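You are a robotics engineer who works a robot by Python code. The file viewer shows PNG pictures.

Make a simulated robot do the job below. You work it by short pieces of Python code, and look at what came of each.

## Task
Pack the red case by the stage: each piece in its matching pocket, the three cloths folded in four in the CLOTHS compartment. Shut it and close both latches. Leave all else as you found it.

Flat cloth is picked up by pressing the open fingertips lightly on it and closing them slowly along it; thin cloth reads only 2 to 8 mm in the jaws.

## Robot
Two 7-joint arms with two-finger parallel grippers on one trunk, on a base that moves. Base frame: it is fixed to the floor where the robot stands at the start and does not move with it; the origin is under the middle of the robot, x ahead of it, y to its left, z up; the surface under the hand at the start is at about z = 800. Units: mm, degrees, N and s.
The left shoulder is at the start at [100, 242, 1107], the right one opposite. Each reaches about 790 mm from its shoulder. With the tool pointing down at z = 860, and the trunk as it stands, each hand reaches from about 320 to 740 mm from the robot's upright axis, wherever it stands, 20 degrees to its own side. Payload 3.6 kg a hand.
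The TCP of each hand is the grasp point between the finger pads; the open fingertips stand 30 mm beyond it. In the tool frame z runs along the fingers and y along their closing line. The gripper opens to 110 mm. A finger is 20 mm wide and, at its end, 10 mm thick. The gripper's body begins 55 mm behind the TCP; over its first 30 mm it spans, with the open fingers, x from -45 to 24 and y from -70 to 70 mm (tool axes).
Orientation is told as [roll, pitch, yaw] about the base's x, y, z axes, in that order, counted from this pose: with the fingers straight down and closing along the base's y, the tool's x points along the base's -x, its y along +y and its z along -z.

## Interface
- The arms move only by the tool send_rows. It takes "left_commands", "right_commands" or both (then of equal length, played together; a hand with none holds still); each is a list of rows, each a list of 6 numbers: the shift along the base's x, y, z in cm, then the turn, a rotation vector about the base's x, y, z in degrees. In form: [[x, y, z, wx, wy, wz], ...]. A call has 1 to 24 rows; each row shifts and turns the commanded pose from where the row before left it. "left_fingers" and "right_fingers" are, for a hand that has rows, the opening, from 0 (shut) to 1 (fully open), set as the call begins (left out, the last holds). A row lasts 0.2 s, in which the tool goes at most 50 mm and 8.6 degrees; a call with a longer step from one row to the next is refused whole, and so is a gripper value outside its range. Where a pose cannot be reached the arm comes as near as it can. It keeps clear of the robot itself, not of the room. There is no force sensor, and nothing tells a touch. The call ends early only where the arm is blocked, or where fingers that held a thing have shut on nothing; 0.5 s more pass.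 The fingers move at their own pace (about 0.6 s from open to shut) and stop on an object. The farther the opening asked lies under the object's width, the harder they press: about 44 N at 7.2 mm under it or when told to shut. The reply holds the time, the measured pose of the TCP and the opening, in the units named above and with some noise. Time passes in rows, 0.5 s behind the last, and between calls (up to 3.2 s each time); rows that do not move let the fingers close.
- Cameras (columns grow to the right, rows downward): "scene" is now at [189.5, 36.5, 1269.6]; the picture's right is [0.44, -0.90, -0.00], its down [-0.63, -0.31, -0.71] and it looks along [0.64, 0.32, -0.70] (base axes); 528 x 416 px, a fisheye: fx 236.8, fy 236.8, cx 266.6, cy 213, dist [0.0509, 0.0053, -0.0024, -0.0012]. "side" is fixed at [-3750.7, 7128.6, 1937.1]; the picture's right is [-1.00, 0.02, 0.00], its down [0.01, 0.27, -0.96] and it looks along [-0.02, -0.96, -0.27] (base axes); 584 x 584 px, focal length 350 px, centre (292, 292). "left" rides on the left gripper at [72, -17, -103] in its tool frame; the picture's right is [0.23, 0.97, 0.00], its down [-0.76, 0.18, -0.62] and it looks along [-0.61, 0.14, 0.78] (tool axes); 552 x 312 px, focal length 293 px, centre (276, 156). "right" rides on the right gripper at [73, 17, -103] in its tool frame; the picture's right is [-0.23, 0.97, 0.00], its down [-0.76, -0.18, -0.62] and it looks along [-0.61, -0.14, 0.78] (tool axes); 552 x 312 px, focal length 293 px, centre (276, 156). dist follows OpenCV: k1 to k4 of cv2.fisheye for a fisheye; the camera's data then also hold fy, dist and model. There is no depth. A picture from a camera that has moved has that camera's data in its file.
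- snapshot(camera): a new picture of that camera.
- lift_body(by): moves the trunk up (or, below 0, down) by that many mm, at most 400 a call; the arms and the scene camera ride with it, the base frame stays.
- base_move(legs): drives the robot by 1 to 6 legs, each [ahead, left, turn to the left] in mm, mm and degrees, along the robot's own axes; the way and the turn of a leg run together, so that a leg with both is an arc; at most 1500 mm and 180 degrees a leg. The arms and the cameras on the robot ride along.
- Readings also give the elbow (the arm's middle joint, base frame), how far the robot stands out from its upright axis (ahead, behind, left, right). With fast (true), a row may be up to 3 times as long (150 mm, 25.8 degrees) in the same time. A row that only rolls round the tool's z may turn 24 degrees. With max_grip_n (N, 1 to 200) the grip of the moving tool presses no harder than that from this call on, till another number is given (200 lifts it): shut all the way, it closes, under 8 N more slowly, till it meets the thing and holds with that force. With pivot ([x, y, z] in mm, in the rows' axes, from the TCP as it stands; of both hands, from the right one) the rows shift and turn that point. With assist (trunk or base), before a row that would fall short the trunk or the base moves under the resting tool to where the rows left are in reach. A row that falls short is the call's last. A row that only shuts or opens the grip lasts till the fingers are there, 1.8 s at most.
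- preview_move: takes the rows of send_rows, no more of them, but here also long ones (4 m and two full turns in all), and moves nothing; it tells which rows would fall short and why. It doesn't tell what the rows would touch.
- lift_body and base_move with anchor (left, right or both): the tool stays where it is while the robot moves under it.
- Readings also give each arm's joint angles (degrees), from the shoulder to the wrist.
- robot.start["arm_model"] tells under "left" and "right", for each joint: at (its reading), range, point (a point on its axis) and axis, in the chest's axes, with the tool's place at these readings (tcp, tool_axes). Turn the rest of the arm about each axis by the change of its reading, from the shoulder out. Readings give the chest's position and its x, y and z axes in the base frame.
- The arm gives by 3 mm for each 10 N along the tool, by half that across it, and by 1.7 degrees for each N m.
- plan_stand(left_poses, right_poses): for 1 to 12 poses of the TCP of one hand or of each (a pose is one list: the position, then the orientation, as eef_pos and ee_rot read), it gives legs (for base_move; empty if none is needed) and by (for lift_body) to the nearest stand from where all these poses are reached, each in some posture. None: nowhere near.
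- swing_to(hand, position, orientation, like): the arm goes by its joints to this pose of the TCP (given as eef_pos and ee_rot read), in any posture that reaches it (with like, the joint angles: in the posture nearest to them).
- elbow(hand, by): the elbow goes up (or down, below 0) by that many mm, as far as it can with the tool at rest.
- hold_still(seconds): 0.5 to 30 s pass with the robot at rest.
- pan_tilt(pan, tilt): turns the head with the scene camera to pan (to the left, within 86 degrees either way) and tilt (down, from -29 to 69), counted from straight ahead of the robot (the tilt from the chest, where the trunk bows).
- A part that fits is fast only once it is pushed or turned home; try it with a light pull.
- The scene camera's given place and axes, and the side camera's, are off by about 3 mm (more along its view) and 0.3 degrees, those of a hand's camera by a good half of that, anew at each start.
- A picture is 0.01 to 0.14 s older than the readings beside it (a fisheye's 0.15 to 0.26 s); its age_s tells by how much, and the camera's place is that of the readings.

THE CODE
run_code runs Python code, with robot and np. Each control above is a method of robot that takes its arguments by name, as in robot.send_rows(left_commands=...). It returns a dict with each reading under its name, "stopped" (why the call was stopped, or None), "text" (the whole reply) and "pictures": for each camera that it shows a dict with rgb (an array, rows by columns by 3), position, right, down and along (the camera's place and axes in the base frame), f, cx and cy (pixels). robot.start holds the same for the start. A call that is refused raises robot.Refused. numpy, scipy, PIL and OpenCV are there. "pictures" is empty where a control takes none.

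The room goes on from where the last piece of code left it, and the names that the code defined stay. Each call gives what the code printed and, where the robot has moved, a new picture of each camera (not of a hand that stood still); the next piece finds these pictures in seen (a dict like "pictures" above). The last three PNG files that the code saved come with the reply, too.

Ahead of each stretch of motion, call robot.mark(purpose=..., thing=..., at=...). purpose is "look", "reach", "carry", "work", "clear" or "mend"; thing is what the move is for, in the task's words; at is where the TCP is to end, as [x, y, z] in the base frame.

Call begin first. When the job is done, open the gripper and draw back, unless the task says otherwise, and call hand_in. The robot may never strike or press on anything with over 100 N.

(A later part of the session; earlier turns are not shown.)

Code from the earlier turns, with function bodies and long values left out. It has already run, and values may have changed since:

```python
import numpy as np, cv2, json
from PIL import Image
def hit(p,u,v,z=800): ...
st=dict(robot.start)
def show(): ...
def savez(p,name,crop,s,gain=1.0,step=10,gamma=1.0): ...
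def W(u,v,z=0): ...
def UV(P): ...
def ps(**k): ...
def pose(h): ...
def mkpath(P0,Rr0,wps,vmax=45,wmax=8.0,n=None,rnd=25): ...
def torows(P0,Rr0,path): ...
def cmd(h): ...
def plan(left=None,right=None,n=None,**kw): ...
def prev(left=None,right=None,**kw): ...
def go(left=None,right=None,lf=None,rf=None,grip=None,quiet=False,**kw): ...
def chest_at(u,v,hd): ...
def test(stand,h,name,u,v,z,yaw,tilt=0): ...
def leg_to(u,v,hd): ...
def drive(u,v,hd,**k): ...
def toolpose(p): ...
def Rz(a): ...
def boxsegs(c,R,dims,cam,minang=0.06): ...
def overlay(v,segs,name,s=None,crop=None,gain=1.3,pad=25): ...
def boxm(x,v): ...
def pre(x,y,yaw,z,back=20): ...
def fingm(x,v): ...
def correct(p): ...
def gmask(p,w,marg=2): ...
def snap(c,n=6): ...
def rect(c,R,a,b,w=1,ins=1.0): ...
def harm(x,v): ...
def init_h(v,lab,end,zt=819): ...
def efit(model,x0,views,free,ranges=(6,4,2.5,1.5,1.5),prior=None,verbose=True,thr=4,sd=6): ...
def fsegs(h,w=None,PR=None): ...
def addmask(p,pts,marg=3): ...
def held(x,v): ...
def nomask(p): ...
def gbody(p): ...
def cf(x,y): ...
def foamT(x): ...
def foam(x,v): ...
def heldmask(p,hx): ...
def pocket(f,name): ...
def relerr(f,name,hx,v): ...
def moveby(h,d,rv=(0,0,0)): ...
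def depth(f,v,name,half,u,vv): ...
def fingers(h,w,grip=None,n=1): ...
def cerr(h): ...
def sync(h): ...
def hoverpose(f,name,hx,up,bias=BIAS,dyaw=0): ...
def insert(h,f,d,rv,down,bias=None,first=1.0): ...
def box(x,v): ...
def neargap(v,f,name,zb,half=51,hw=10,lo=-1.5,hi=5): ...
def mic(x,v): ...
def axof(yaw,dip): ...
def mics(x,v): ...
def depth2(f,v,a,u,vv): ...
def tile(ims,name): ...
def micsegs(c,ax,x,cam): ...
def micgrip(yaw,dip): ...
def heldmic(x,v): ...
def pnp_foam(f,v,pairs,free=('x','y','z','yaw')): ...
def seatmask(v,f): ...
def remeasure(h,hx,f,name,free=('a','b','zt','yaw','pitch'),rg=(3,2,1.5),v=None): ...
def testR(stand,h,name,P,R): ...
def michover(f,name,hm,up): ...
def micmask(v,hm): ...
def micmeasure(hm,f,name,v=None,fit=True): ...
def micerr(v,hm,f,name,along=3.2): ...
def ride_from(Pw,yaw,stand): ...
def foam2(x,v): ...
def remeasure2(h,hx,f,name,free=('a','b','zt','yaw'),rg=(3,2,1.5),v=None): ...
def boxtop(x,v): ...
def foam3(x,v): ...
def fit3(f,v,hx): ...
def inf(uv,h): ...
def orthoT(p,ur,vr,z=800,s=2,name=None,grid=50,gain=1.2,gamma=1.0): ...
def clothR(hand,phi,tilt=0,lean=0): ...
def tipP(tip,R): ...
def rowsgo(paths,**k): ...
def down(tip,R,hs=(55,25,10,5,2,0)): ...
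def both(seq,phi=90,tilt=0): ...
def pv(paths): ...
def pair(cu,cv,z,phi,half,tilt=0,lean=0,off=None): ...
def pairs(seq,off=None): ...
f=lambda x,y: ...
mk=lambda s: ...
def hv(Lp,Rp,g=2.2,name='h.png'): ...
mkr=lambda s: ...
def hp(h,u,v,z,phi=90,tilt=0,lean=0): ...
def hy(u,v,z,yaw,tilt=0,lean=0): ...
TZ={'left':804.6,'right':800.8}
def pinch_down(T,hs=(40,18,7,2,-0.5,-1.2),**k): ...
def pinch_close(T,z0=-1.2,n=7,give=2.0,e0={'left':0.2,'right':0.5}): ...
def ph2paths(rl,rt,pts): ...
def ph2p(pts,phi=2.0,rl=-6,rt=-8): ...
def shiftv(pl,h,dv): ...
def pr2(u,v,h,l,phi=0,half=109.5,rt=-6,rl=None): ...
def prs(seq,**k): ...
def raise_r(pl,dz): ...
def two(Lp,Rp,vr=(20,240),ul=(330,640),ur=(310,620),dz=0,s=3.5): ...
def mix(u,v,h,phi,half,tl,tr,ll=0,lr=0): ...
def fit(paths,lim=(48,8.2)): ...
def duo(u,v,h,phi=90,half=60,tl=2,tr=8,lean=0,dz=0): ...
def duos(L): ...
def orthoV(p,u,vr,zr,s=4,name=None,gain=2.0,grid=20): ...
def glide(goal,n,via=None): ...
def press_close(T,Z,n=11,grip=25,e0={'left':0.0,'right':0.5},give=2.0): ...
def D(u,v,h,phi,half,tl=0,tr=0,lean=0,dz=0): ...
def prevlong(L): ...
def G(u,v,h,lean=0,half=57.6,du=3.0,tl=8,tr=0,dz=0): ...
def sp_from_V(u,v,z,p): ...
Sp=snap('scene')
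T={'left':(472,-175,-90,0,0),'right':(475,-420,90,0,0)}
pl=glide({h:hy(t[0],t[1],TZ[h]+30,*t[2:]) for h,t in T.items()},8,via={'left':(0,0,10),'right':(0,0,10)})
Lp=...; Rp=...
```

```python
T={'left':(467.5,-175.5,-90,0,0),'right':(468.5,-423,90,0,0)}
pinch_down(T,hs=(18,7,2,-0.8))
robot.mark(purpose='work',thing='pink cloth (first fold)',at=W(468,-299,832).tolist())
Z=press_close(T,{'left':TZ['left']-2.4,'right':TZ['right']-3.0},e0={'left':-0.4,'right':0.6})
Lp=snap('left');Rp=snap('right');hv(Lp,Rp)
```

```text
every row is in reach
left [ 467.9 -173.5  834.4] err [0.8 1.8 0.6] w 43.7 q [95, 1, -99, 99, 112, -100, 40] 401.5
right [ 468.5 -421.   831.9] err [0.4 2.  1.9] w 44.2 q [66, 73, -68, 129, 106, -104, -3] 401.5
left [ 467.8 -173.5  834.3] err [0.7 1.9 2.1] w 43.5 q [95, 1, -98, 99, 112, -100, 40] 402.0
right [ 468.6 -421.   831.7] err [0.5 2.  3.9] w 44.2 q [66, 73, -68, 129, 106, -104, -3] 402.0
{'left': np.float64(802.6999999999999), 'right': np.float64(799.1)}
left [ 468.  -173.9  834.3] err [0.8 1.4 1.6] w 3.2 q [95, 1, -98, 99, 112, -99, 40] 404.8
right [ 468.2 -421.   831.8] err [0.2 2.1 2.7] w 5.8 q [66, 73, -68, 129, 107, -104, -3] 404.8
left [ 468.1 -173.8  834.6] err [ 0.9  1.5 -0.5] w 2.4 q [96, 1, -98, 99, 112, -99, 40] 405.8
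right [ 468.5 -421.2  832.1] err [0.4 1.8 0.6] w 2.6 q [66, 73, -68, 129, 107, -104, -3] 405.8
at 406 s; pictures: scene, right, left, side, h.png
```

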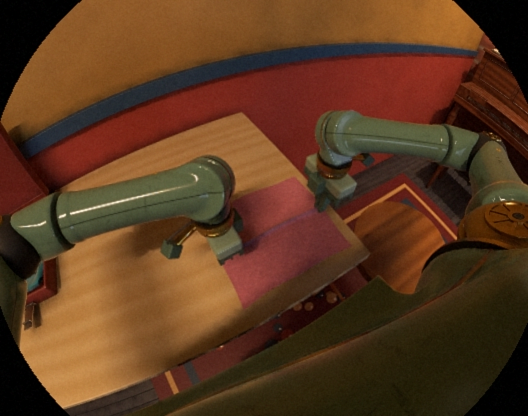

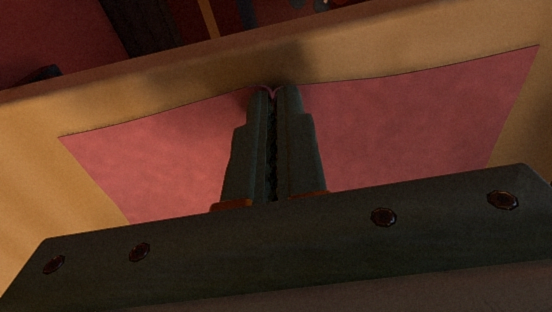

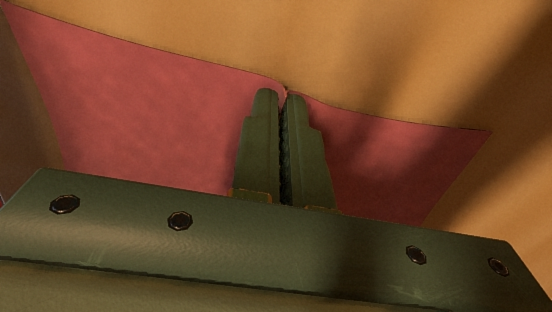

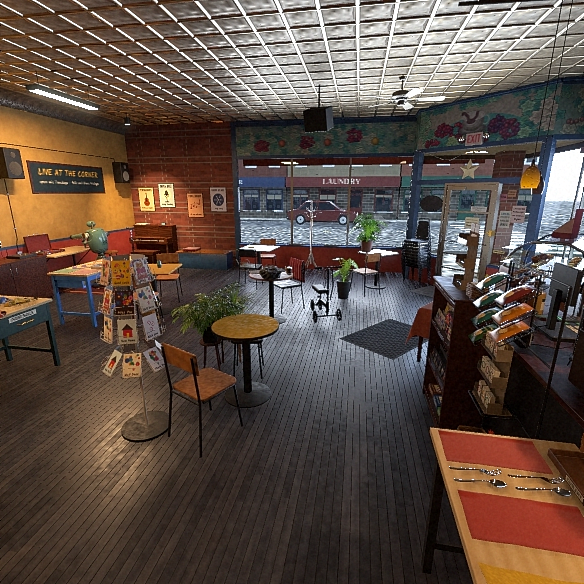

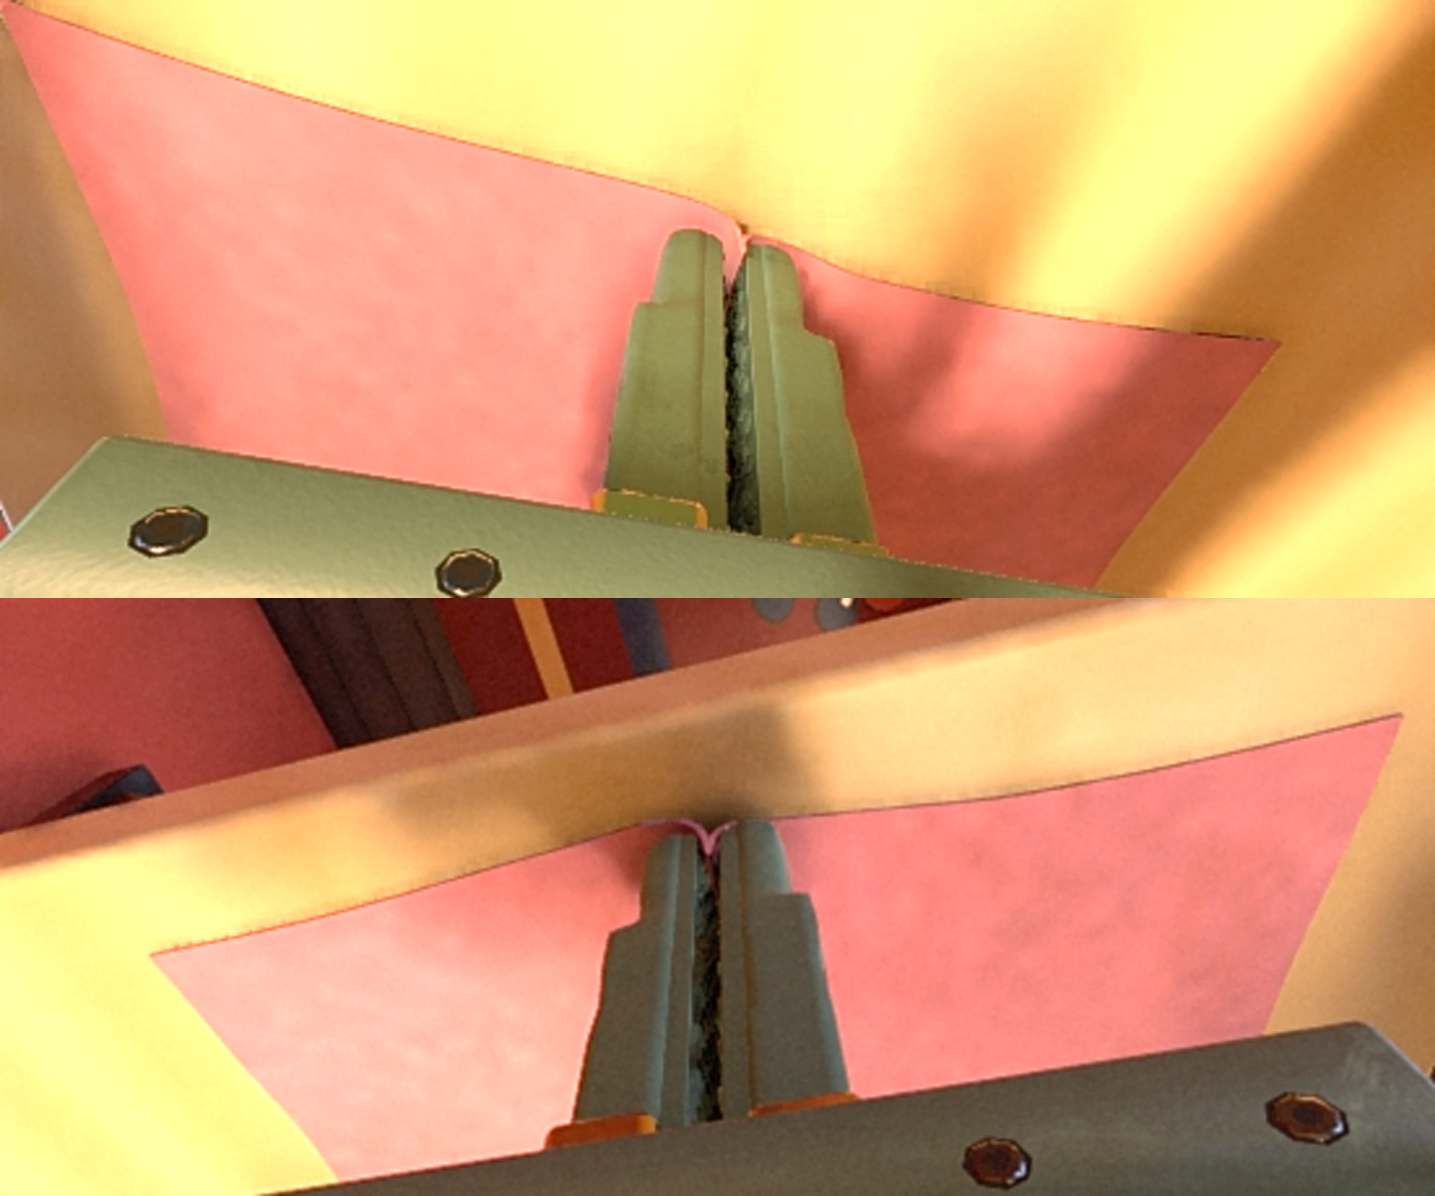

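```python
cu=535
lift=[D(468+0.15*max(0,h-80),-299.2,h,90.2,123.6,dz=1.5*(1-h/160)) for h in (4,12,25,42,62,84,106,126,143,155)]
turn=[]
for k in range(1,15):
    t=k/14;s=0.5*t+0.5*(3*t*t-2*t**3)
    turn.append(D(481+(cu-481)*min(1,s*1.5),-299+(-278+299)*s,158-14*s*s,90.2+89.8*s,123.6-1.6*min(1,3*s),-5*s,0,10*s))
lay=[D(cu,-233+v,h,180,122,-5,0,l) for v,h,l in [(-42,134,10),(-34,126,11),(-23,120,12),(-10,114,13),(4,107,14),(18,98,15),(32,87,16),(46,75,17),(60,62,18),(74,49,18),(87,37,18),(98,26,18),(107,17,18),(113,11,18)]]
prevlong(lift[3::3]+turn[1::2]+lay[1::2])
p1=duos(lift+turn);print(len(p1['left']),pv(p1))
```

```text
every row is in reach
every row is in reach
24 True
at 406 s; pictures: scene, side
```

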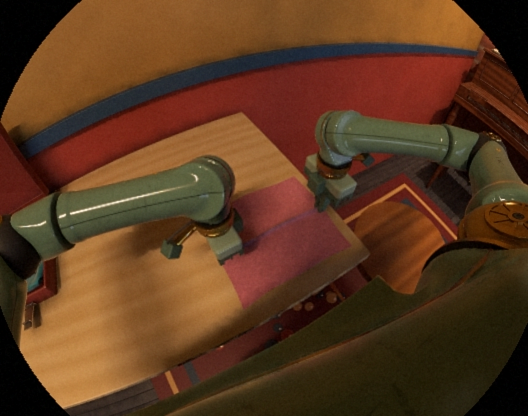

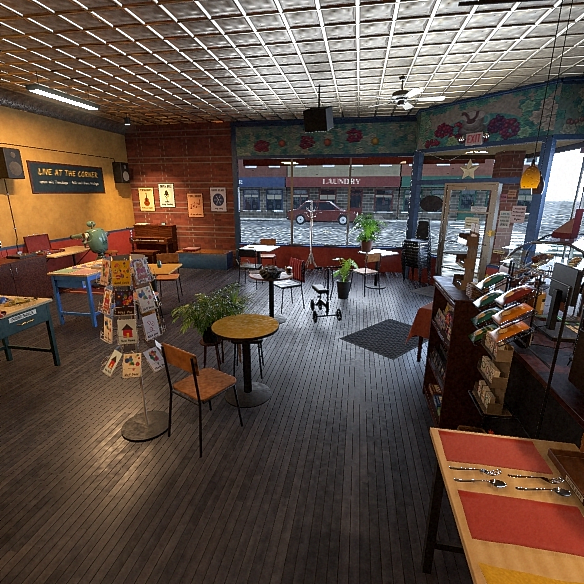

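```python
rowsgo(p1)
```

```text
left [ 416.9 -271.8  977.5] err [ 1.5  0.8 -0.5] w 2.4 q [129, -13, -102, 92, 141, -73, 117] 411.1
right [ 657.5 -271.5  974.2] err [ 0.8  1.2 -0.1] w 2.4 q [101, 26, -78, 81, 135, -140, -72] 411.1
at 411 s; pictures: scene, right, left, side
```

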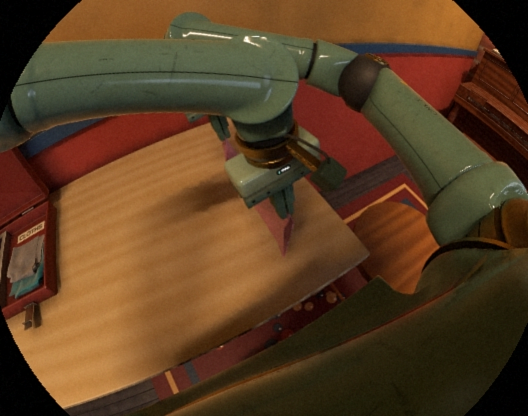

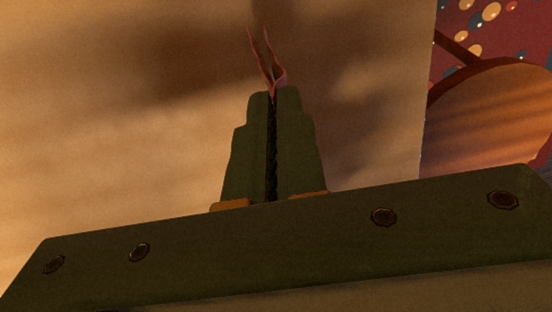

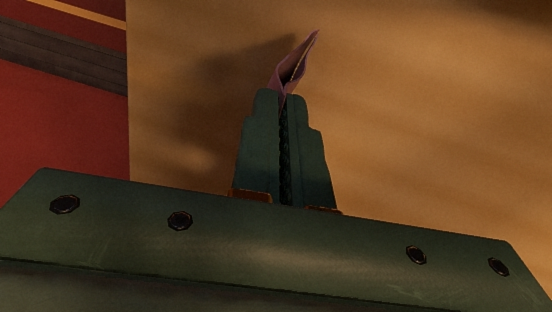

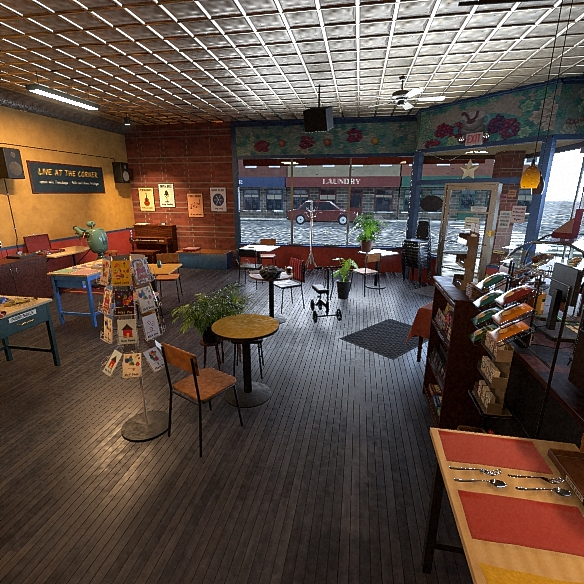

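```python
Lp=snap('left');Rp=snap('right')
hv(Lp,Rp)
```

```text
at 412 s; pictures: h.png
```

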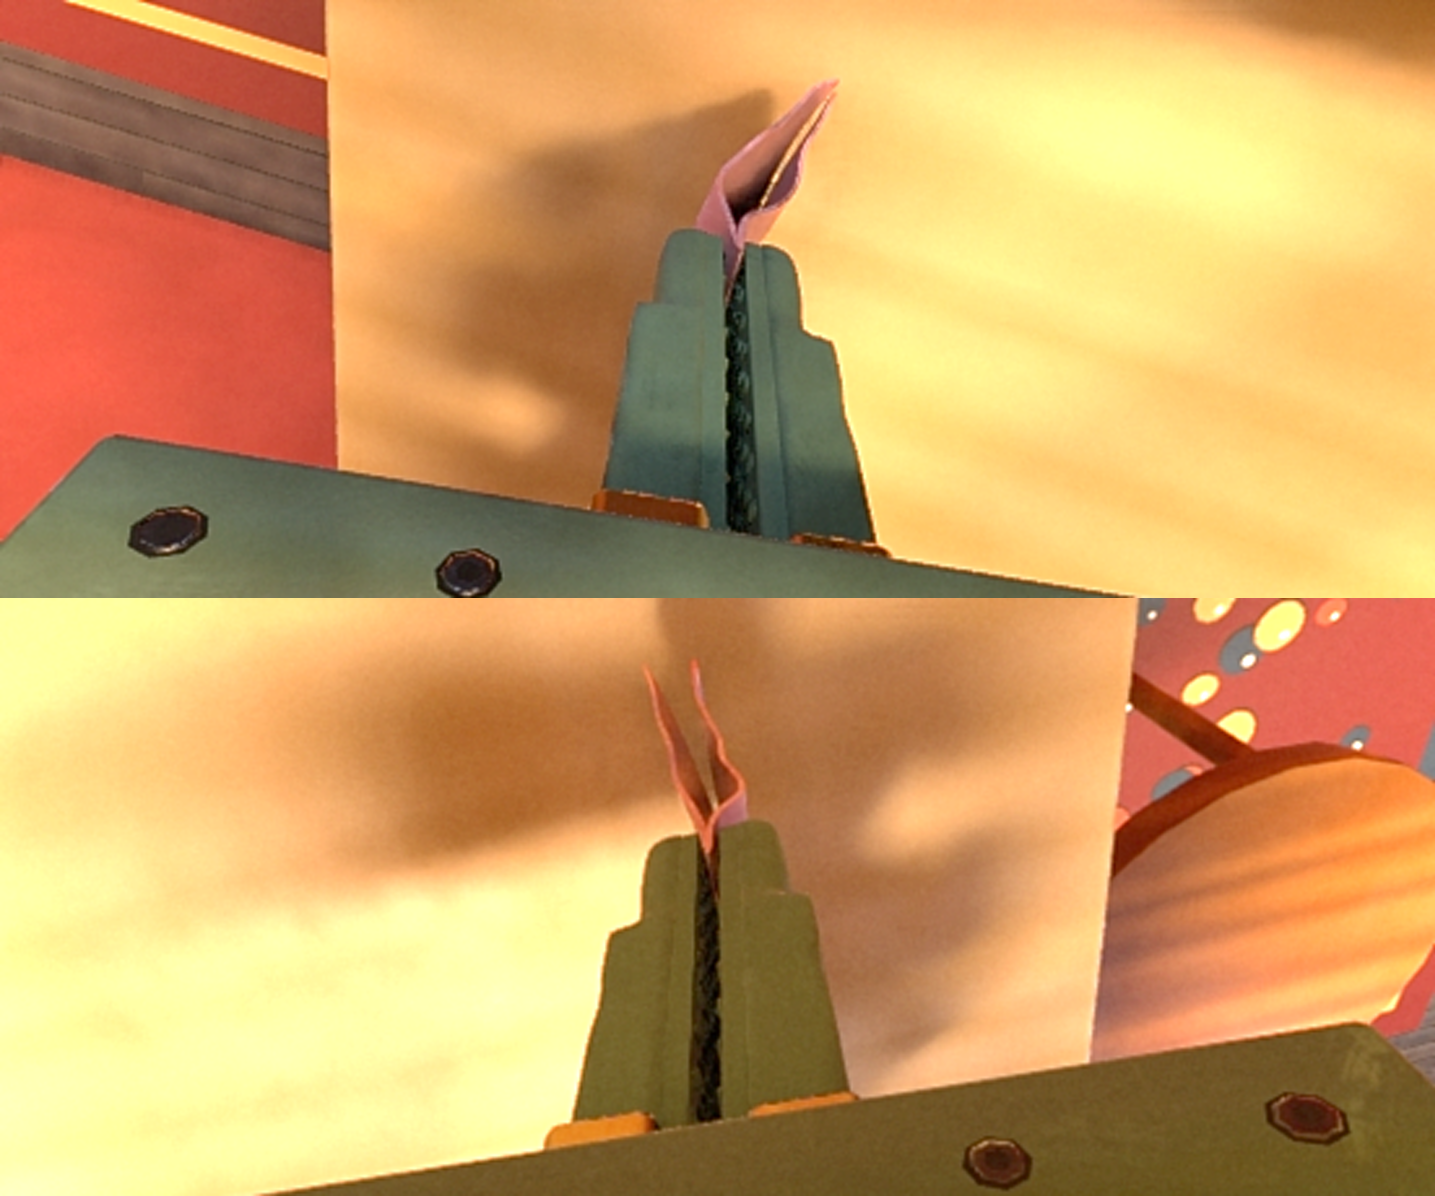

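```python
lay=[D(cu,-233+v,h,180,122,-5,0,l) for v,h,l in [(-42,131,10),(-34,121,11),(-23,114,12),(-10,108,13),(4,102,14),(18,94,15),(32,84,16),(46,73,17),(60,61,18),(74,49,18),(87,37,18),(98,26,18),(107,17,18),(113,11,18)]]
pl=duos(lay)
if pv(pl): rowsgo(pl)
Lp=snap('left');Rp=snap('right')
two(Lp,Rp,vr=(-290,-60),ul=(370,550),ur=(530,710))
hv(Lp,Rp)
```

```text
every row is in reach
left [ 417.  -108.7  843.7] err [ 1.8  1.7 -0.3] w 2.4 q [116, 16, -120, 125, 98, -50, 119] 415.6
right [ 657.2 -108.8  840. ] err [ 0.5  1.9 -0.3] w 2.4 q [89, -8, -83, 49, 110, -129, -78] 415.6
at 416 s; pictures: scene, right, left, side, a.png, h.png
```

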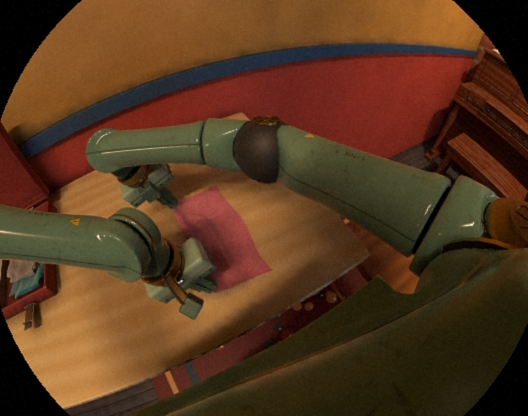

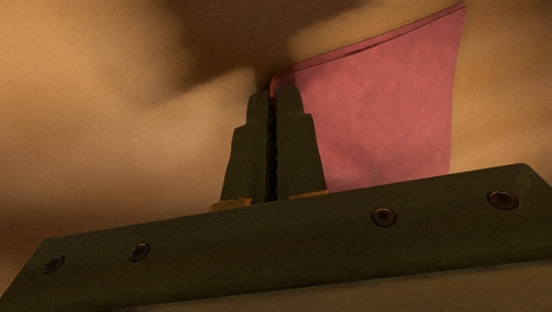

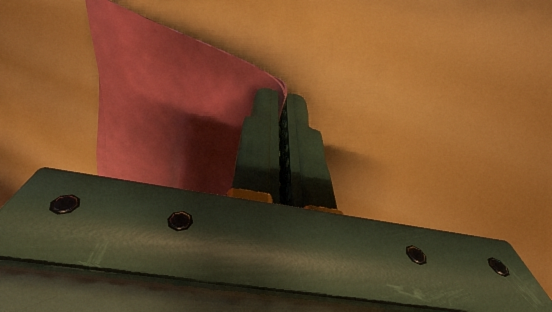

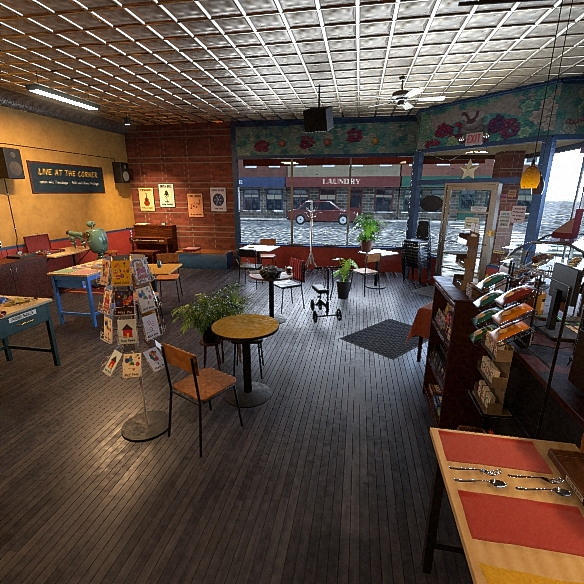

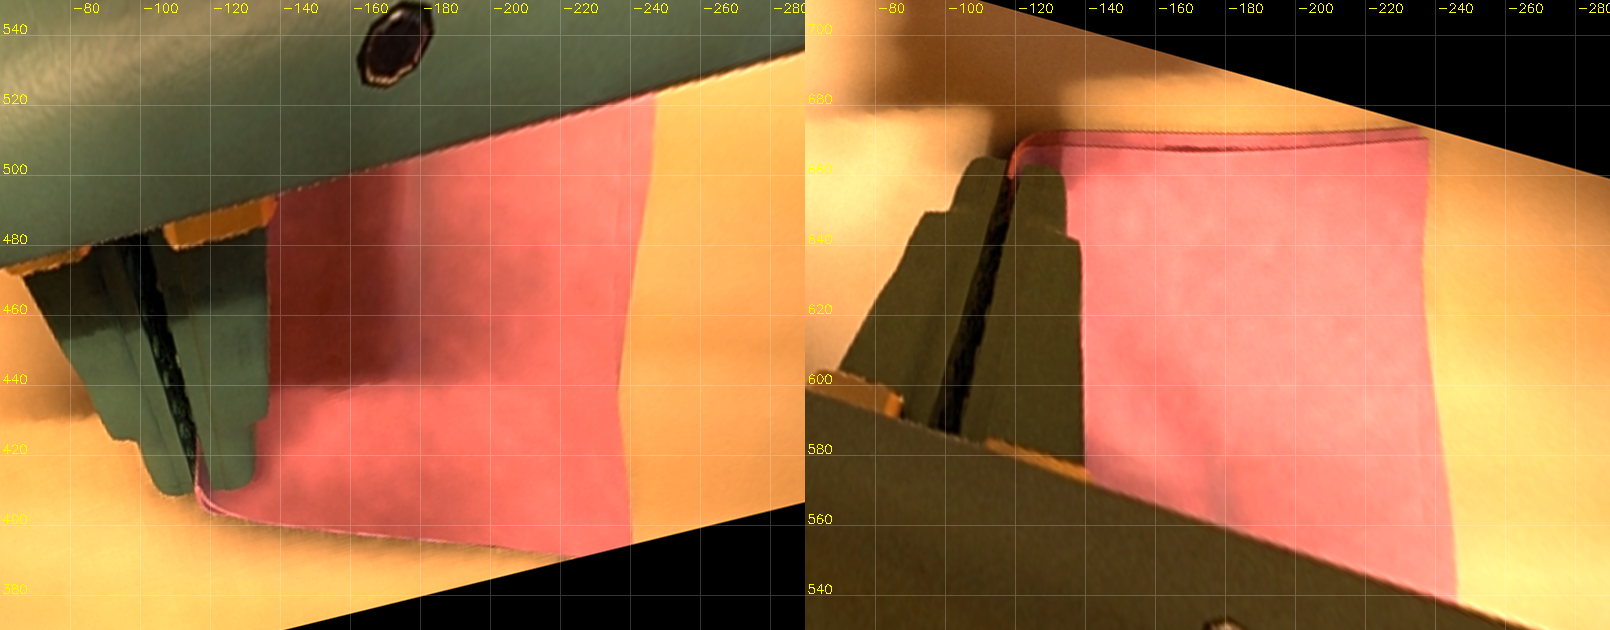

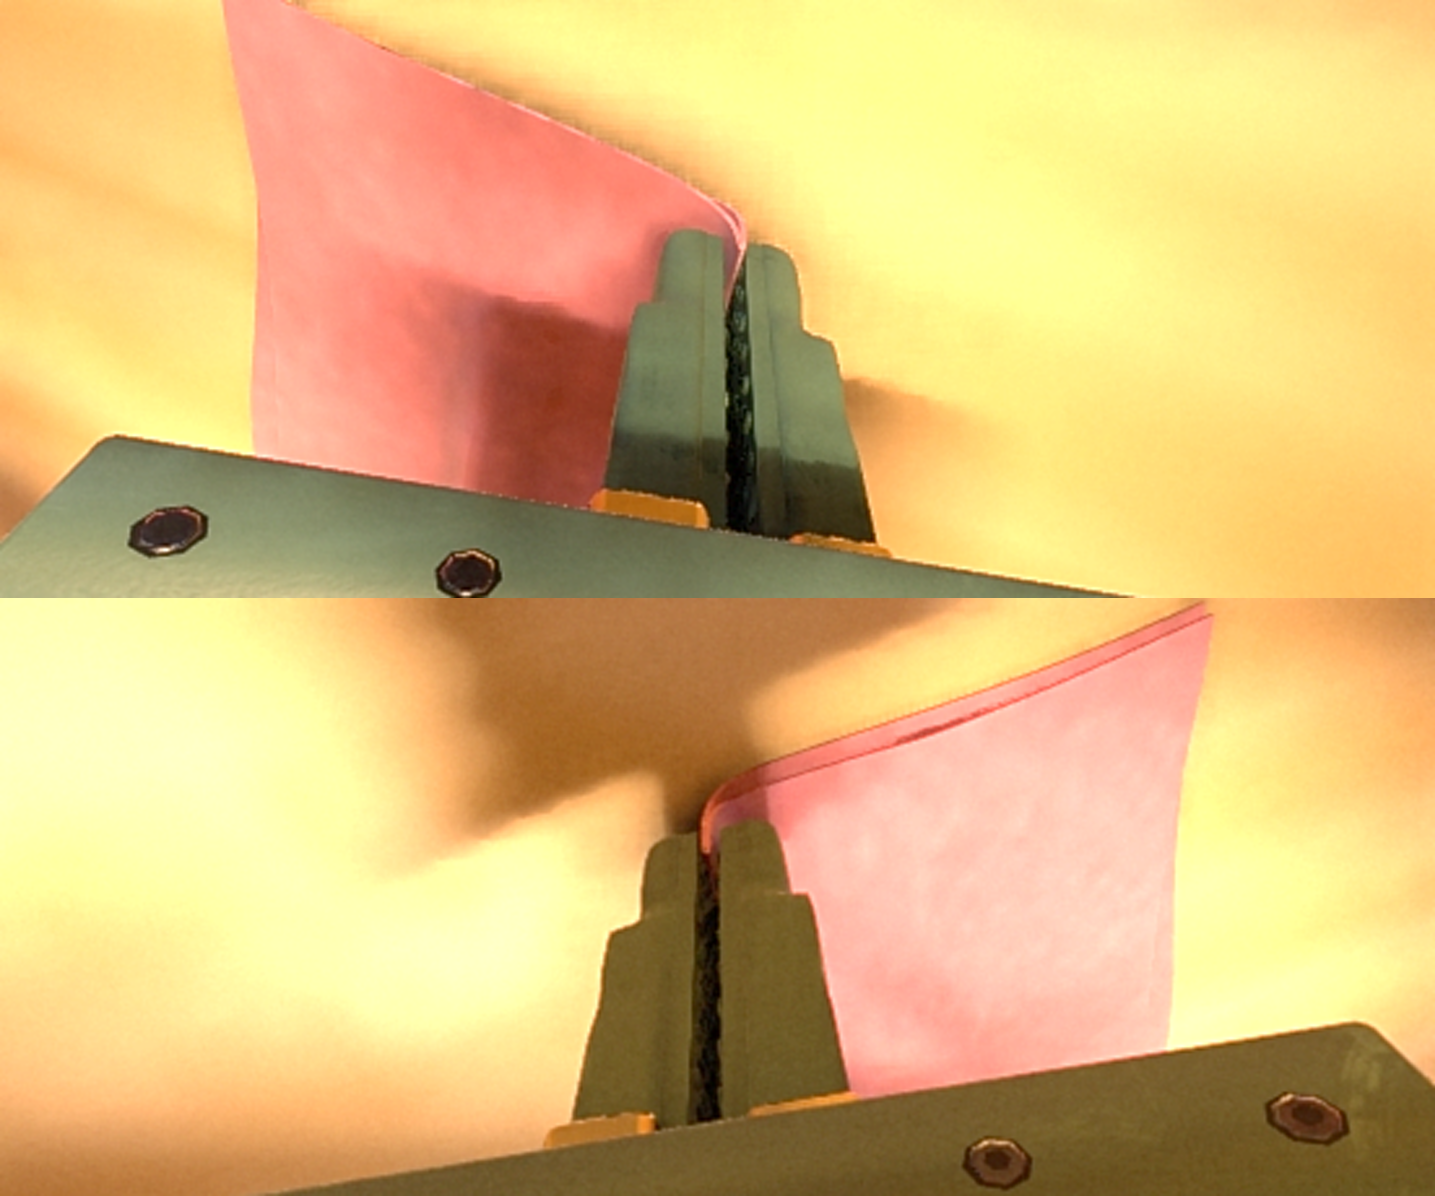

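```python
def avg(cam,n=4):
    ps=[snap(cam) for _ in range(n)];p=dict(ps[0]);p['rgb']=np.mean([q['rgb'] for q in ps],0).astype(np.float32);return p
def enh(im,sig=12,k=4):
    g=im.astype(np.float32);b=cv2.GaussianBlur(g,(0,0),sig);return np.clip(b+(g-b)*k,0,255).astype(np.uint8)
La=avg('left');Ra=avg('right')
a=orthoT(La,(420,560),(-270,-200),z=804,s=7,grid=0,gain=1.4);b=orthoT(Ra,(500,640),(-270,-200),z=800.5,s=7,grid=0,gain=1.4)
def grid(im,ur,vr,s,g=10):
    im=im.copy()
    for x in np.arange(np.ceil(ur[0]/g)*g,ur[1],g):
        r=int((ur[1]-x)*s);cv2.line(im,(0,r),(14,r),(0,0,255),1);cv2.putText(im,str(int(x)),(2,r-2),0,.42,(0,0,255),1)
    for y in np.arange(np.ceil(vr[0]/g)*g,vr[1],g):
        c=int((vr[1]-y)*s);cv2.line(im,(c,0),(c,im.shape[0]),(200,200,255),1);cv2.putText(im,str(int(y)),(c+2,12),0,.42,(0,0,255),1)
    return im
Image.fromarray(np.hstack([grid(enh(a),(420,560),(-270,-200),7),grid(enh(b),(500,640),(-270,-200),7)])).save('a.png')
```

```text
at 416 s; pictures: a.png
```

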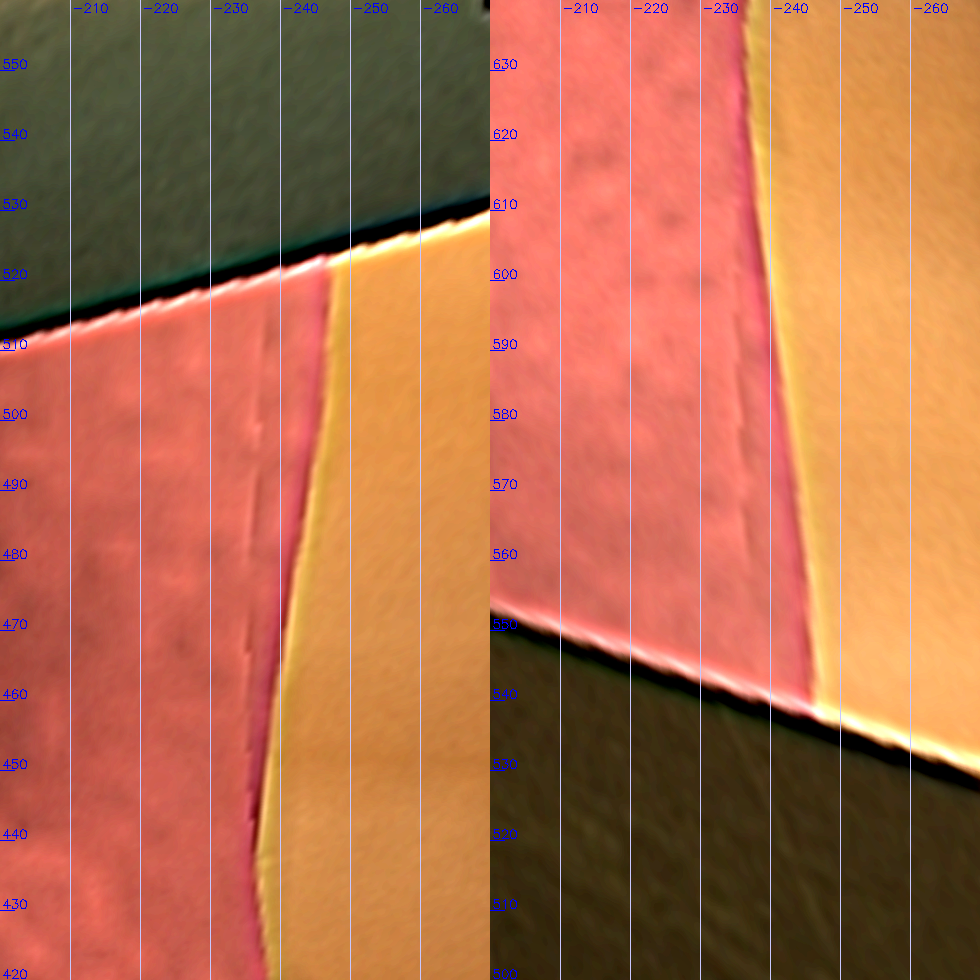

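```python
robot.mark(purpose='clear',thing='pink cloth',at=W(cu,-105,880).tolist())
a=D(cu,-120,11,180,122,-5,0,18)
rowsgo({h:[a[h]]*2 for h in a},left_fingers=20/110,right_fingers=20/110)
robot.mark(purpose='reach',thing='pink cloth (second fold)',at=W(cu-2,-175,890).tolist())
L=[D(cu,v,h,180,122,-5,0,l) for v,h,l in [(-116,17,18),(-111,28,17),(-108,44,15)]]
for k in range(1,14):
    t=k/13;s=0.6*t+0.4*(3*t*t-2*t**3)
    L.append(D(cu-2*s,-108-72*s,44+22*min(1,3*s)-10*s,180-90*s,122-46*s,-5+15*s,6*s,15*(1-min(1,1.3*s))))
pl=duos(L)
if pv(pl):
    rowsgo({h:pl[h][:3] for h in pl})
    rowsgo({h:pl[h][3:] for h in pl},left_fingers=56/110,right_fingers=56/110)
Lp=snap('left');Rp=snap('right')
two(Lp,Rp,vr=(-290,-60),ul=(380,690),ur=(380,690))
hv(Lp,Rp)
```

```text
left [ 416.5 -108.7  843.5] err [ 1.3  1.8 -0.5] w 20.4 q [116, 16, -120, 125, 97, -49, 120] 416.4
right [ 656.9 -108.8  840.4] err [0.2 1.9 0.1] w 20.4 q [89, -8, -83, 49, 110, -129, -78] 416.4
every row is in reach
left [417.1 -98.3 877.6] err [1.8 1.6 0.1] w 20.4 q [122, 17, -118, 127, 108, -53, 117] 417.6
right [657.7 -98.6 874.1] err [1.  1.5 0.3] w 20.4 q [92, -8, -80, 51, 114, -132, -76] 417.6
left [534.  -96.8 889.8] err [ 1.3  1.8 -0.3] w 56.4 q [110, 19, -104, 106, 117, -79, 17] 421.3
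right [ 533.4 -257.9  887.3] err [0.6 1.2 0.7] w 56.4 q [94, 44, -86, 117, 117, -103, 15] 421.3
at 421 s; pictures: scene, right, left, side, a.png, h.png
```

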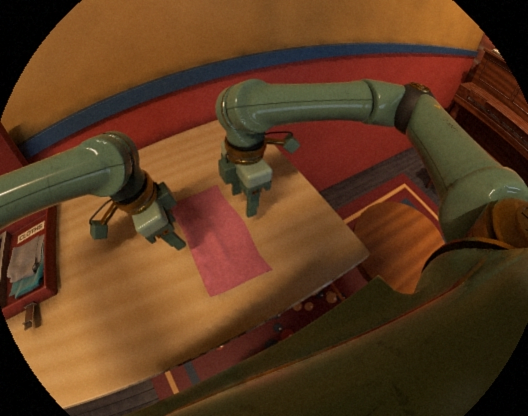

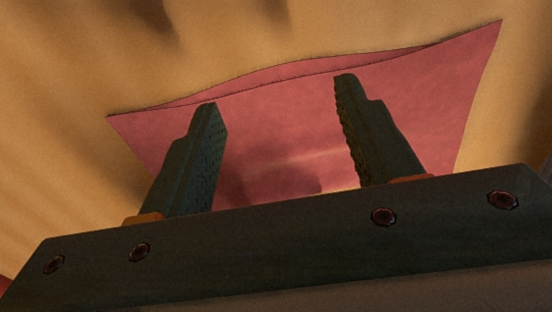

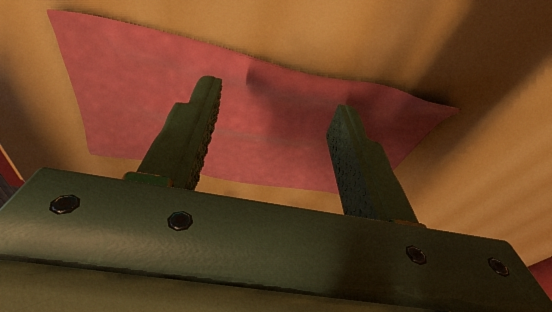

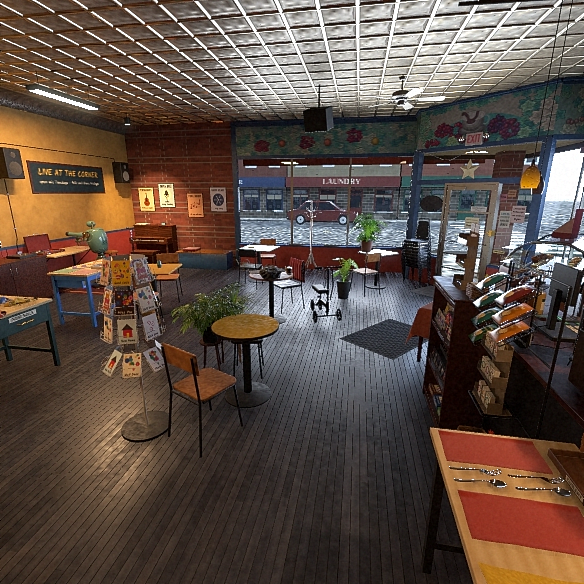

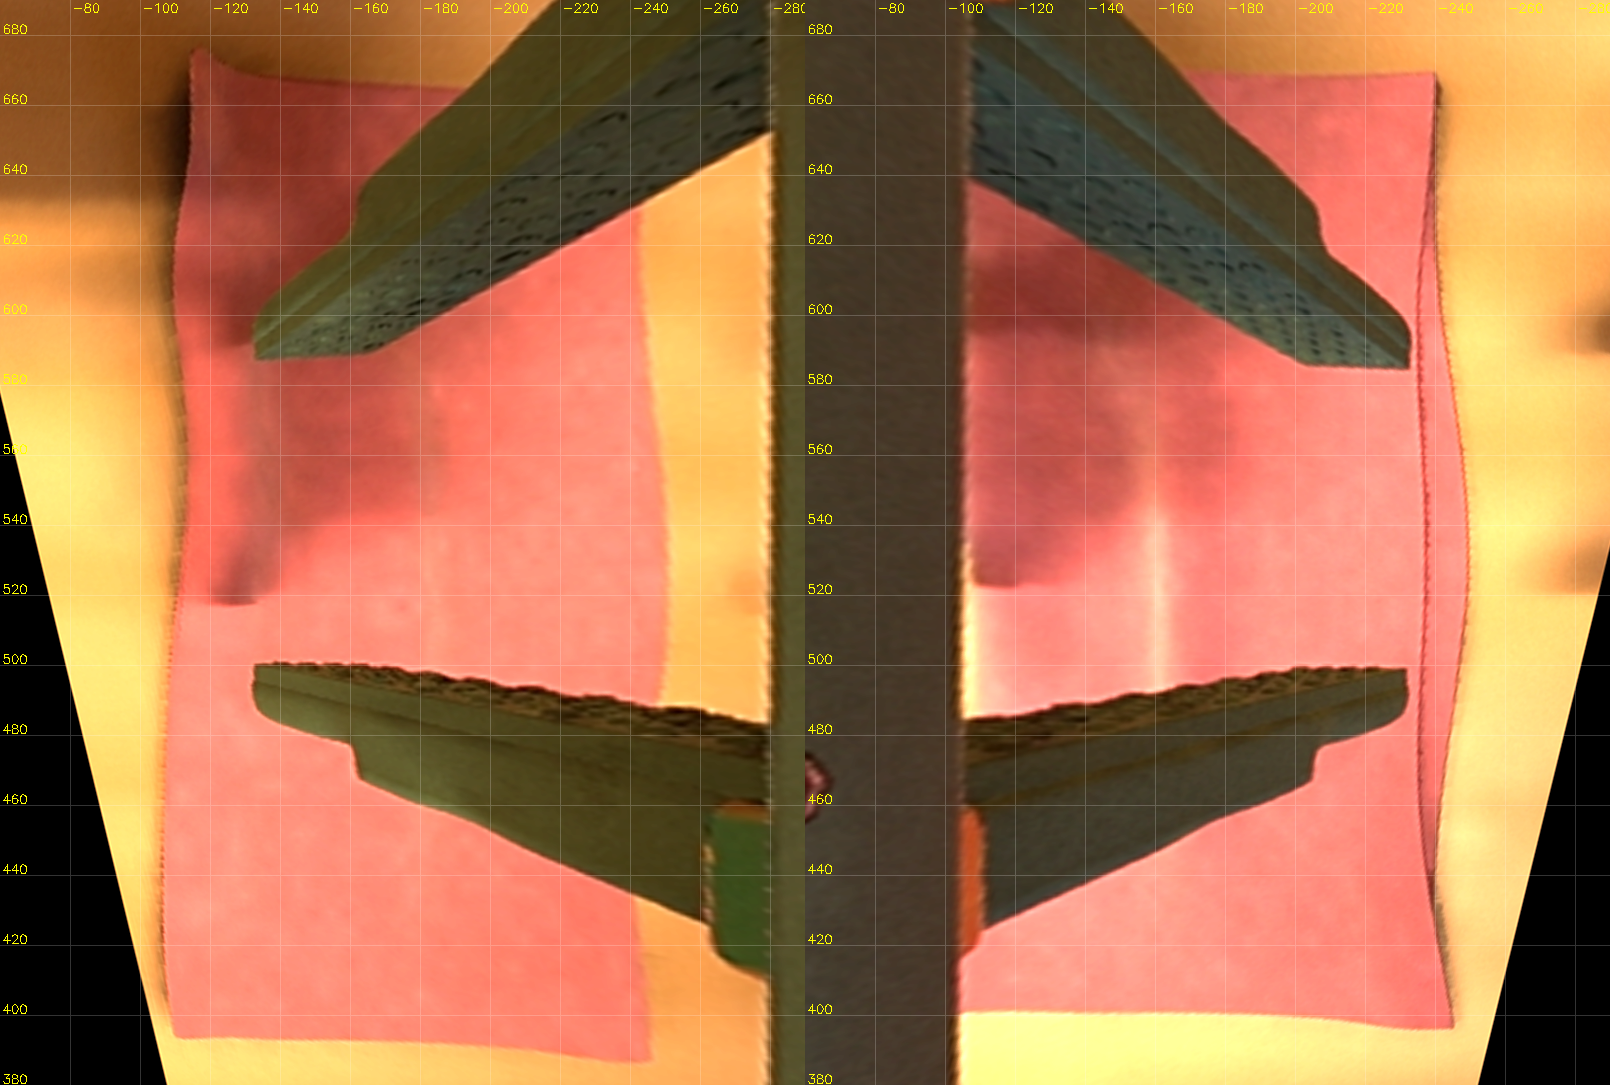

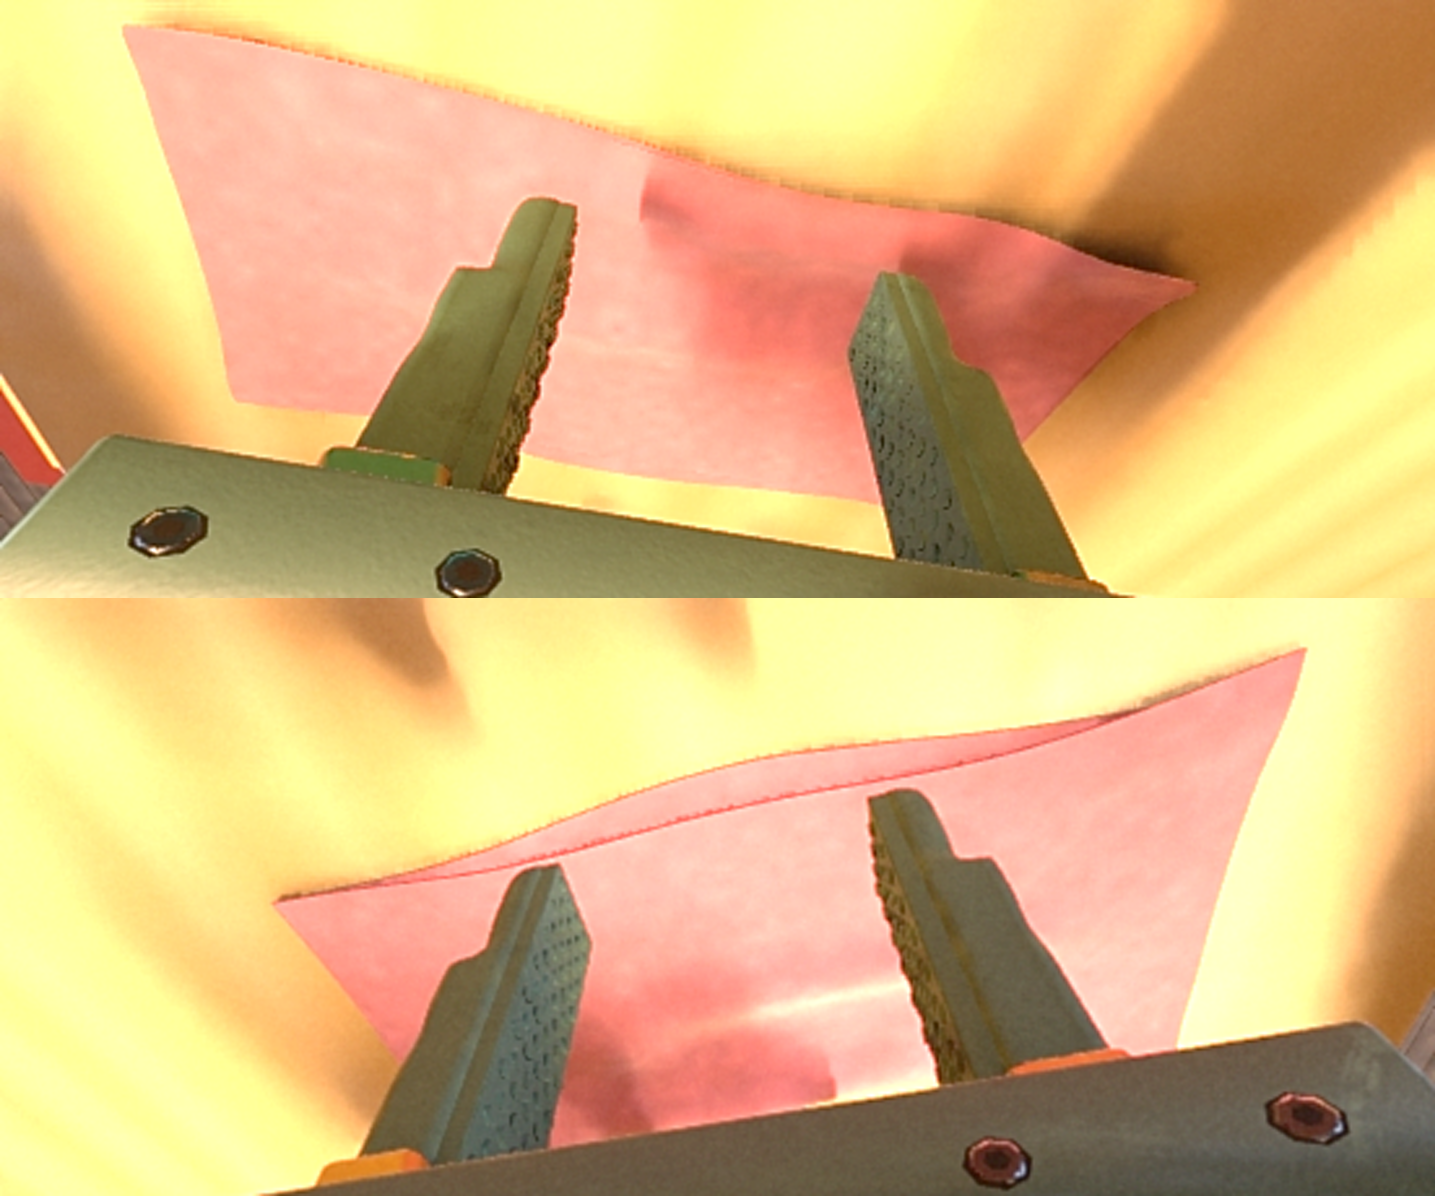

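```python
T={'left':(529,-125.5,-90,8,0),'right':(532.5,-249,90,0,0)}
pl=glide({'left':hy(529,-125.5,TZ['left']+13,-90,8,0),'right':hy(532.5,-249,TZ['right']+12,90)},4)
for zl,zr in ((7,8),(3,5),(0.4,4)):
    pl['left'].append(hy(529,-125.5,TZ['left']+zl,-90,8,0));pl['right'].append(hy(532.5,-249,TZ['right']+zr,90))
if pv(pl):
    rowsgo(pl,left_fingers=52/110,right_fingers=52/110)
    Lp=snap('left');Rp=avg('right',3)
    a=orthoT(Lp,(465,605),(-170,-70),z=804,s=7,grid=10,gain=1.4);b=orthoT(Rp,(465,605),(-290,-190),z=800.5,s=7,grid=10,gain=1.4)
    Image.fromarray(np.hstack([a,b])).save('a.png')
```

```text
every row is in reach
left [ 529.8 -119.8  835.3] err [1.1 1.3 0.6] w 52.4 q [104, 13, -108, 101, 110, -77, 19] 422.9
right [ 532.6 -247.3  835.3] err [0.4 1.6 0.5] w 52.4 q [90, 39, -90, 114, 109, -104, 18] 422.9
at 423 s; pictures: scene, right, left, side, a.png
```

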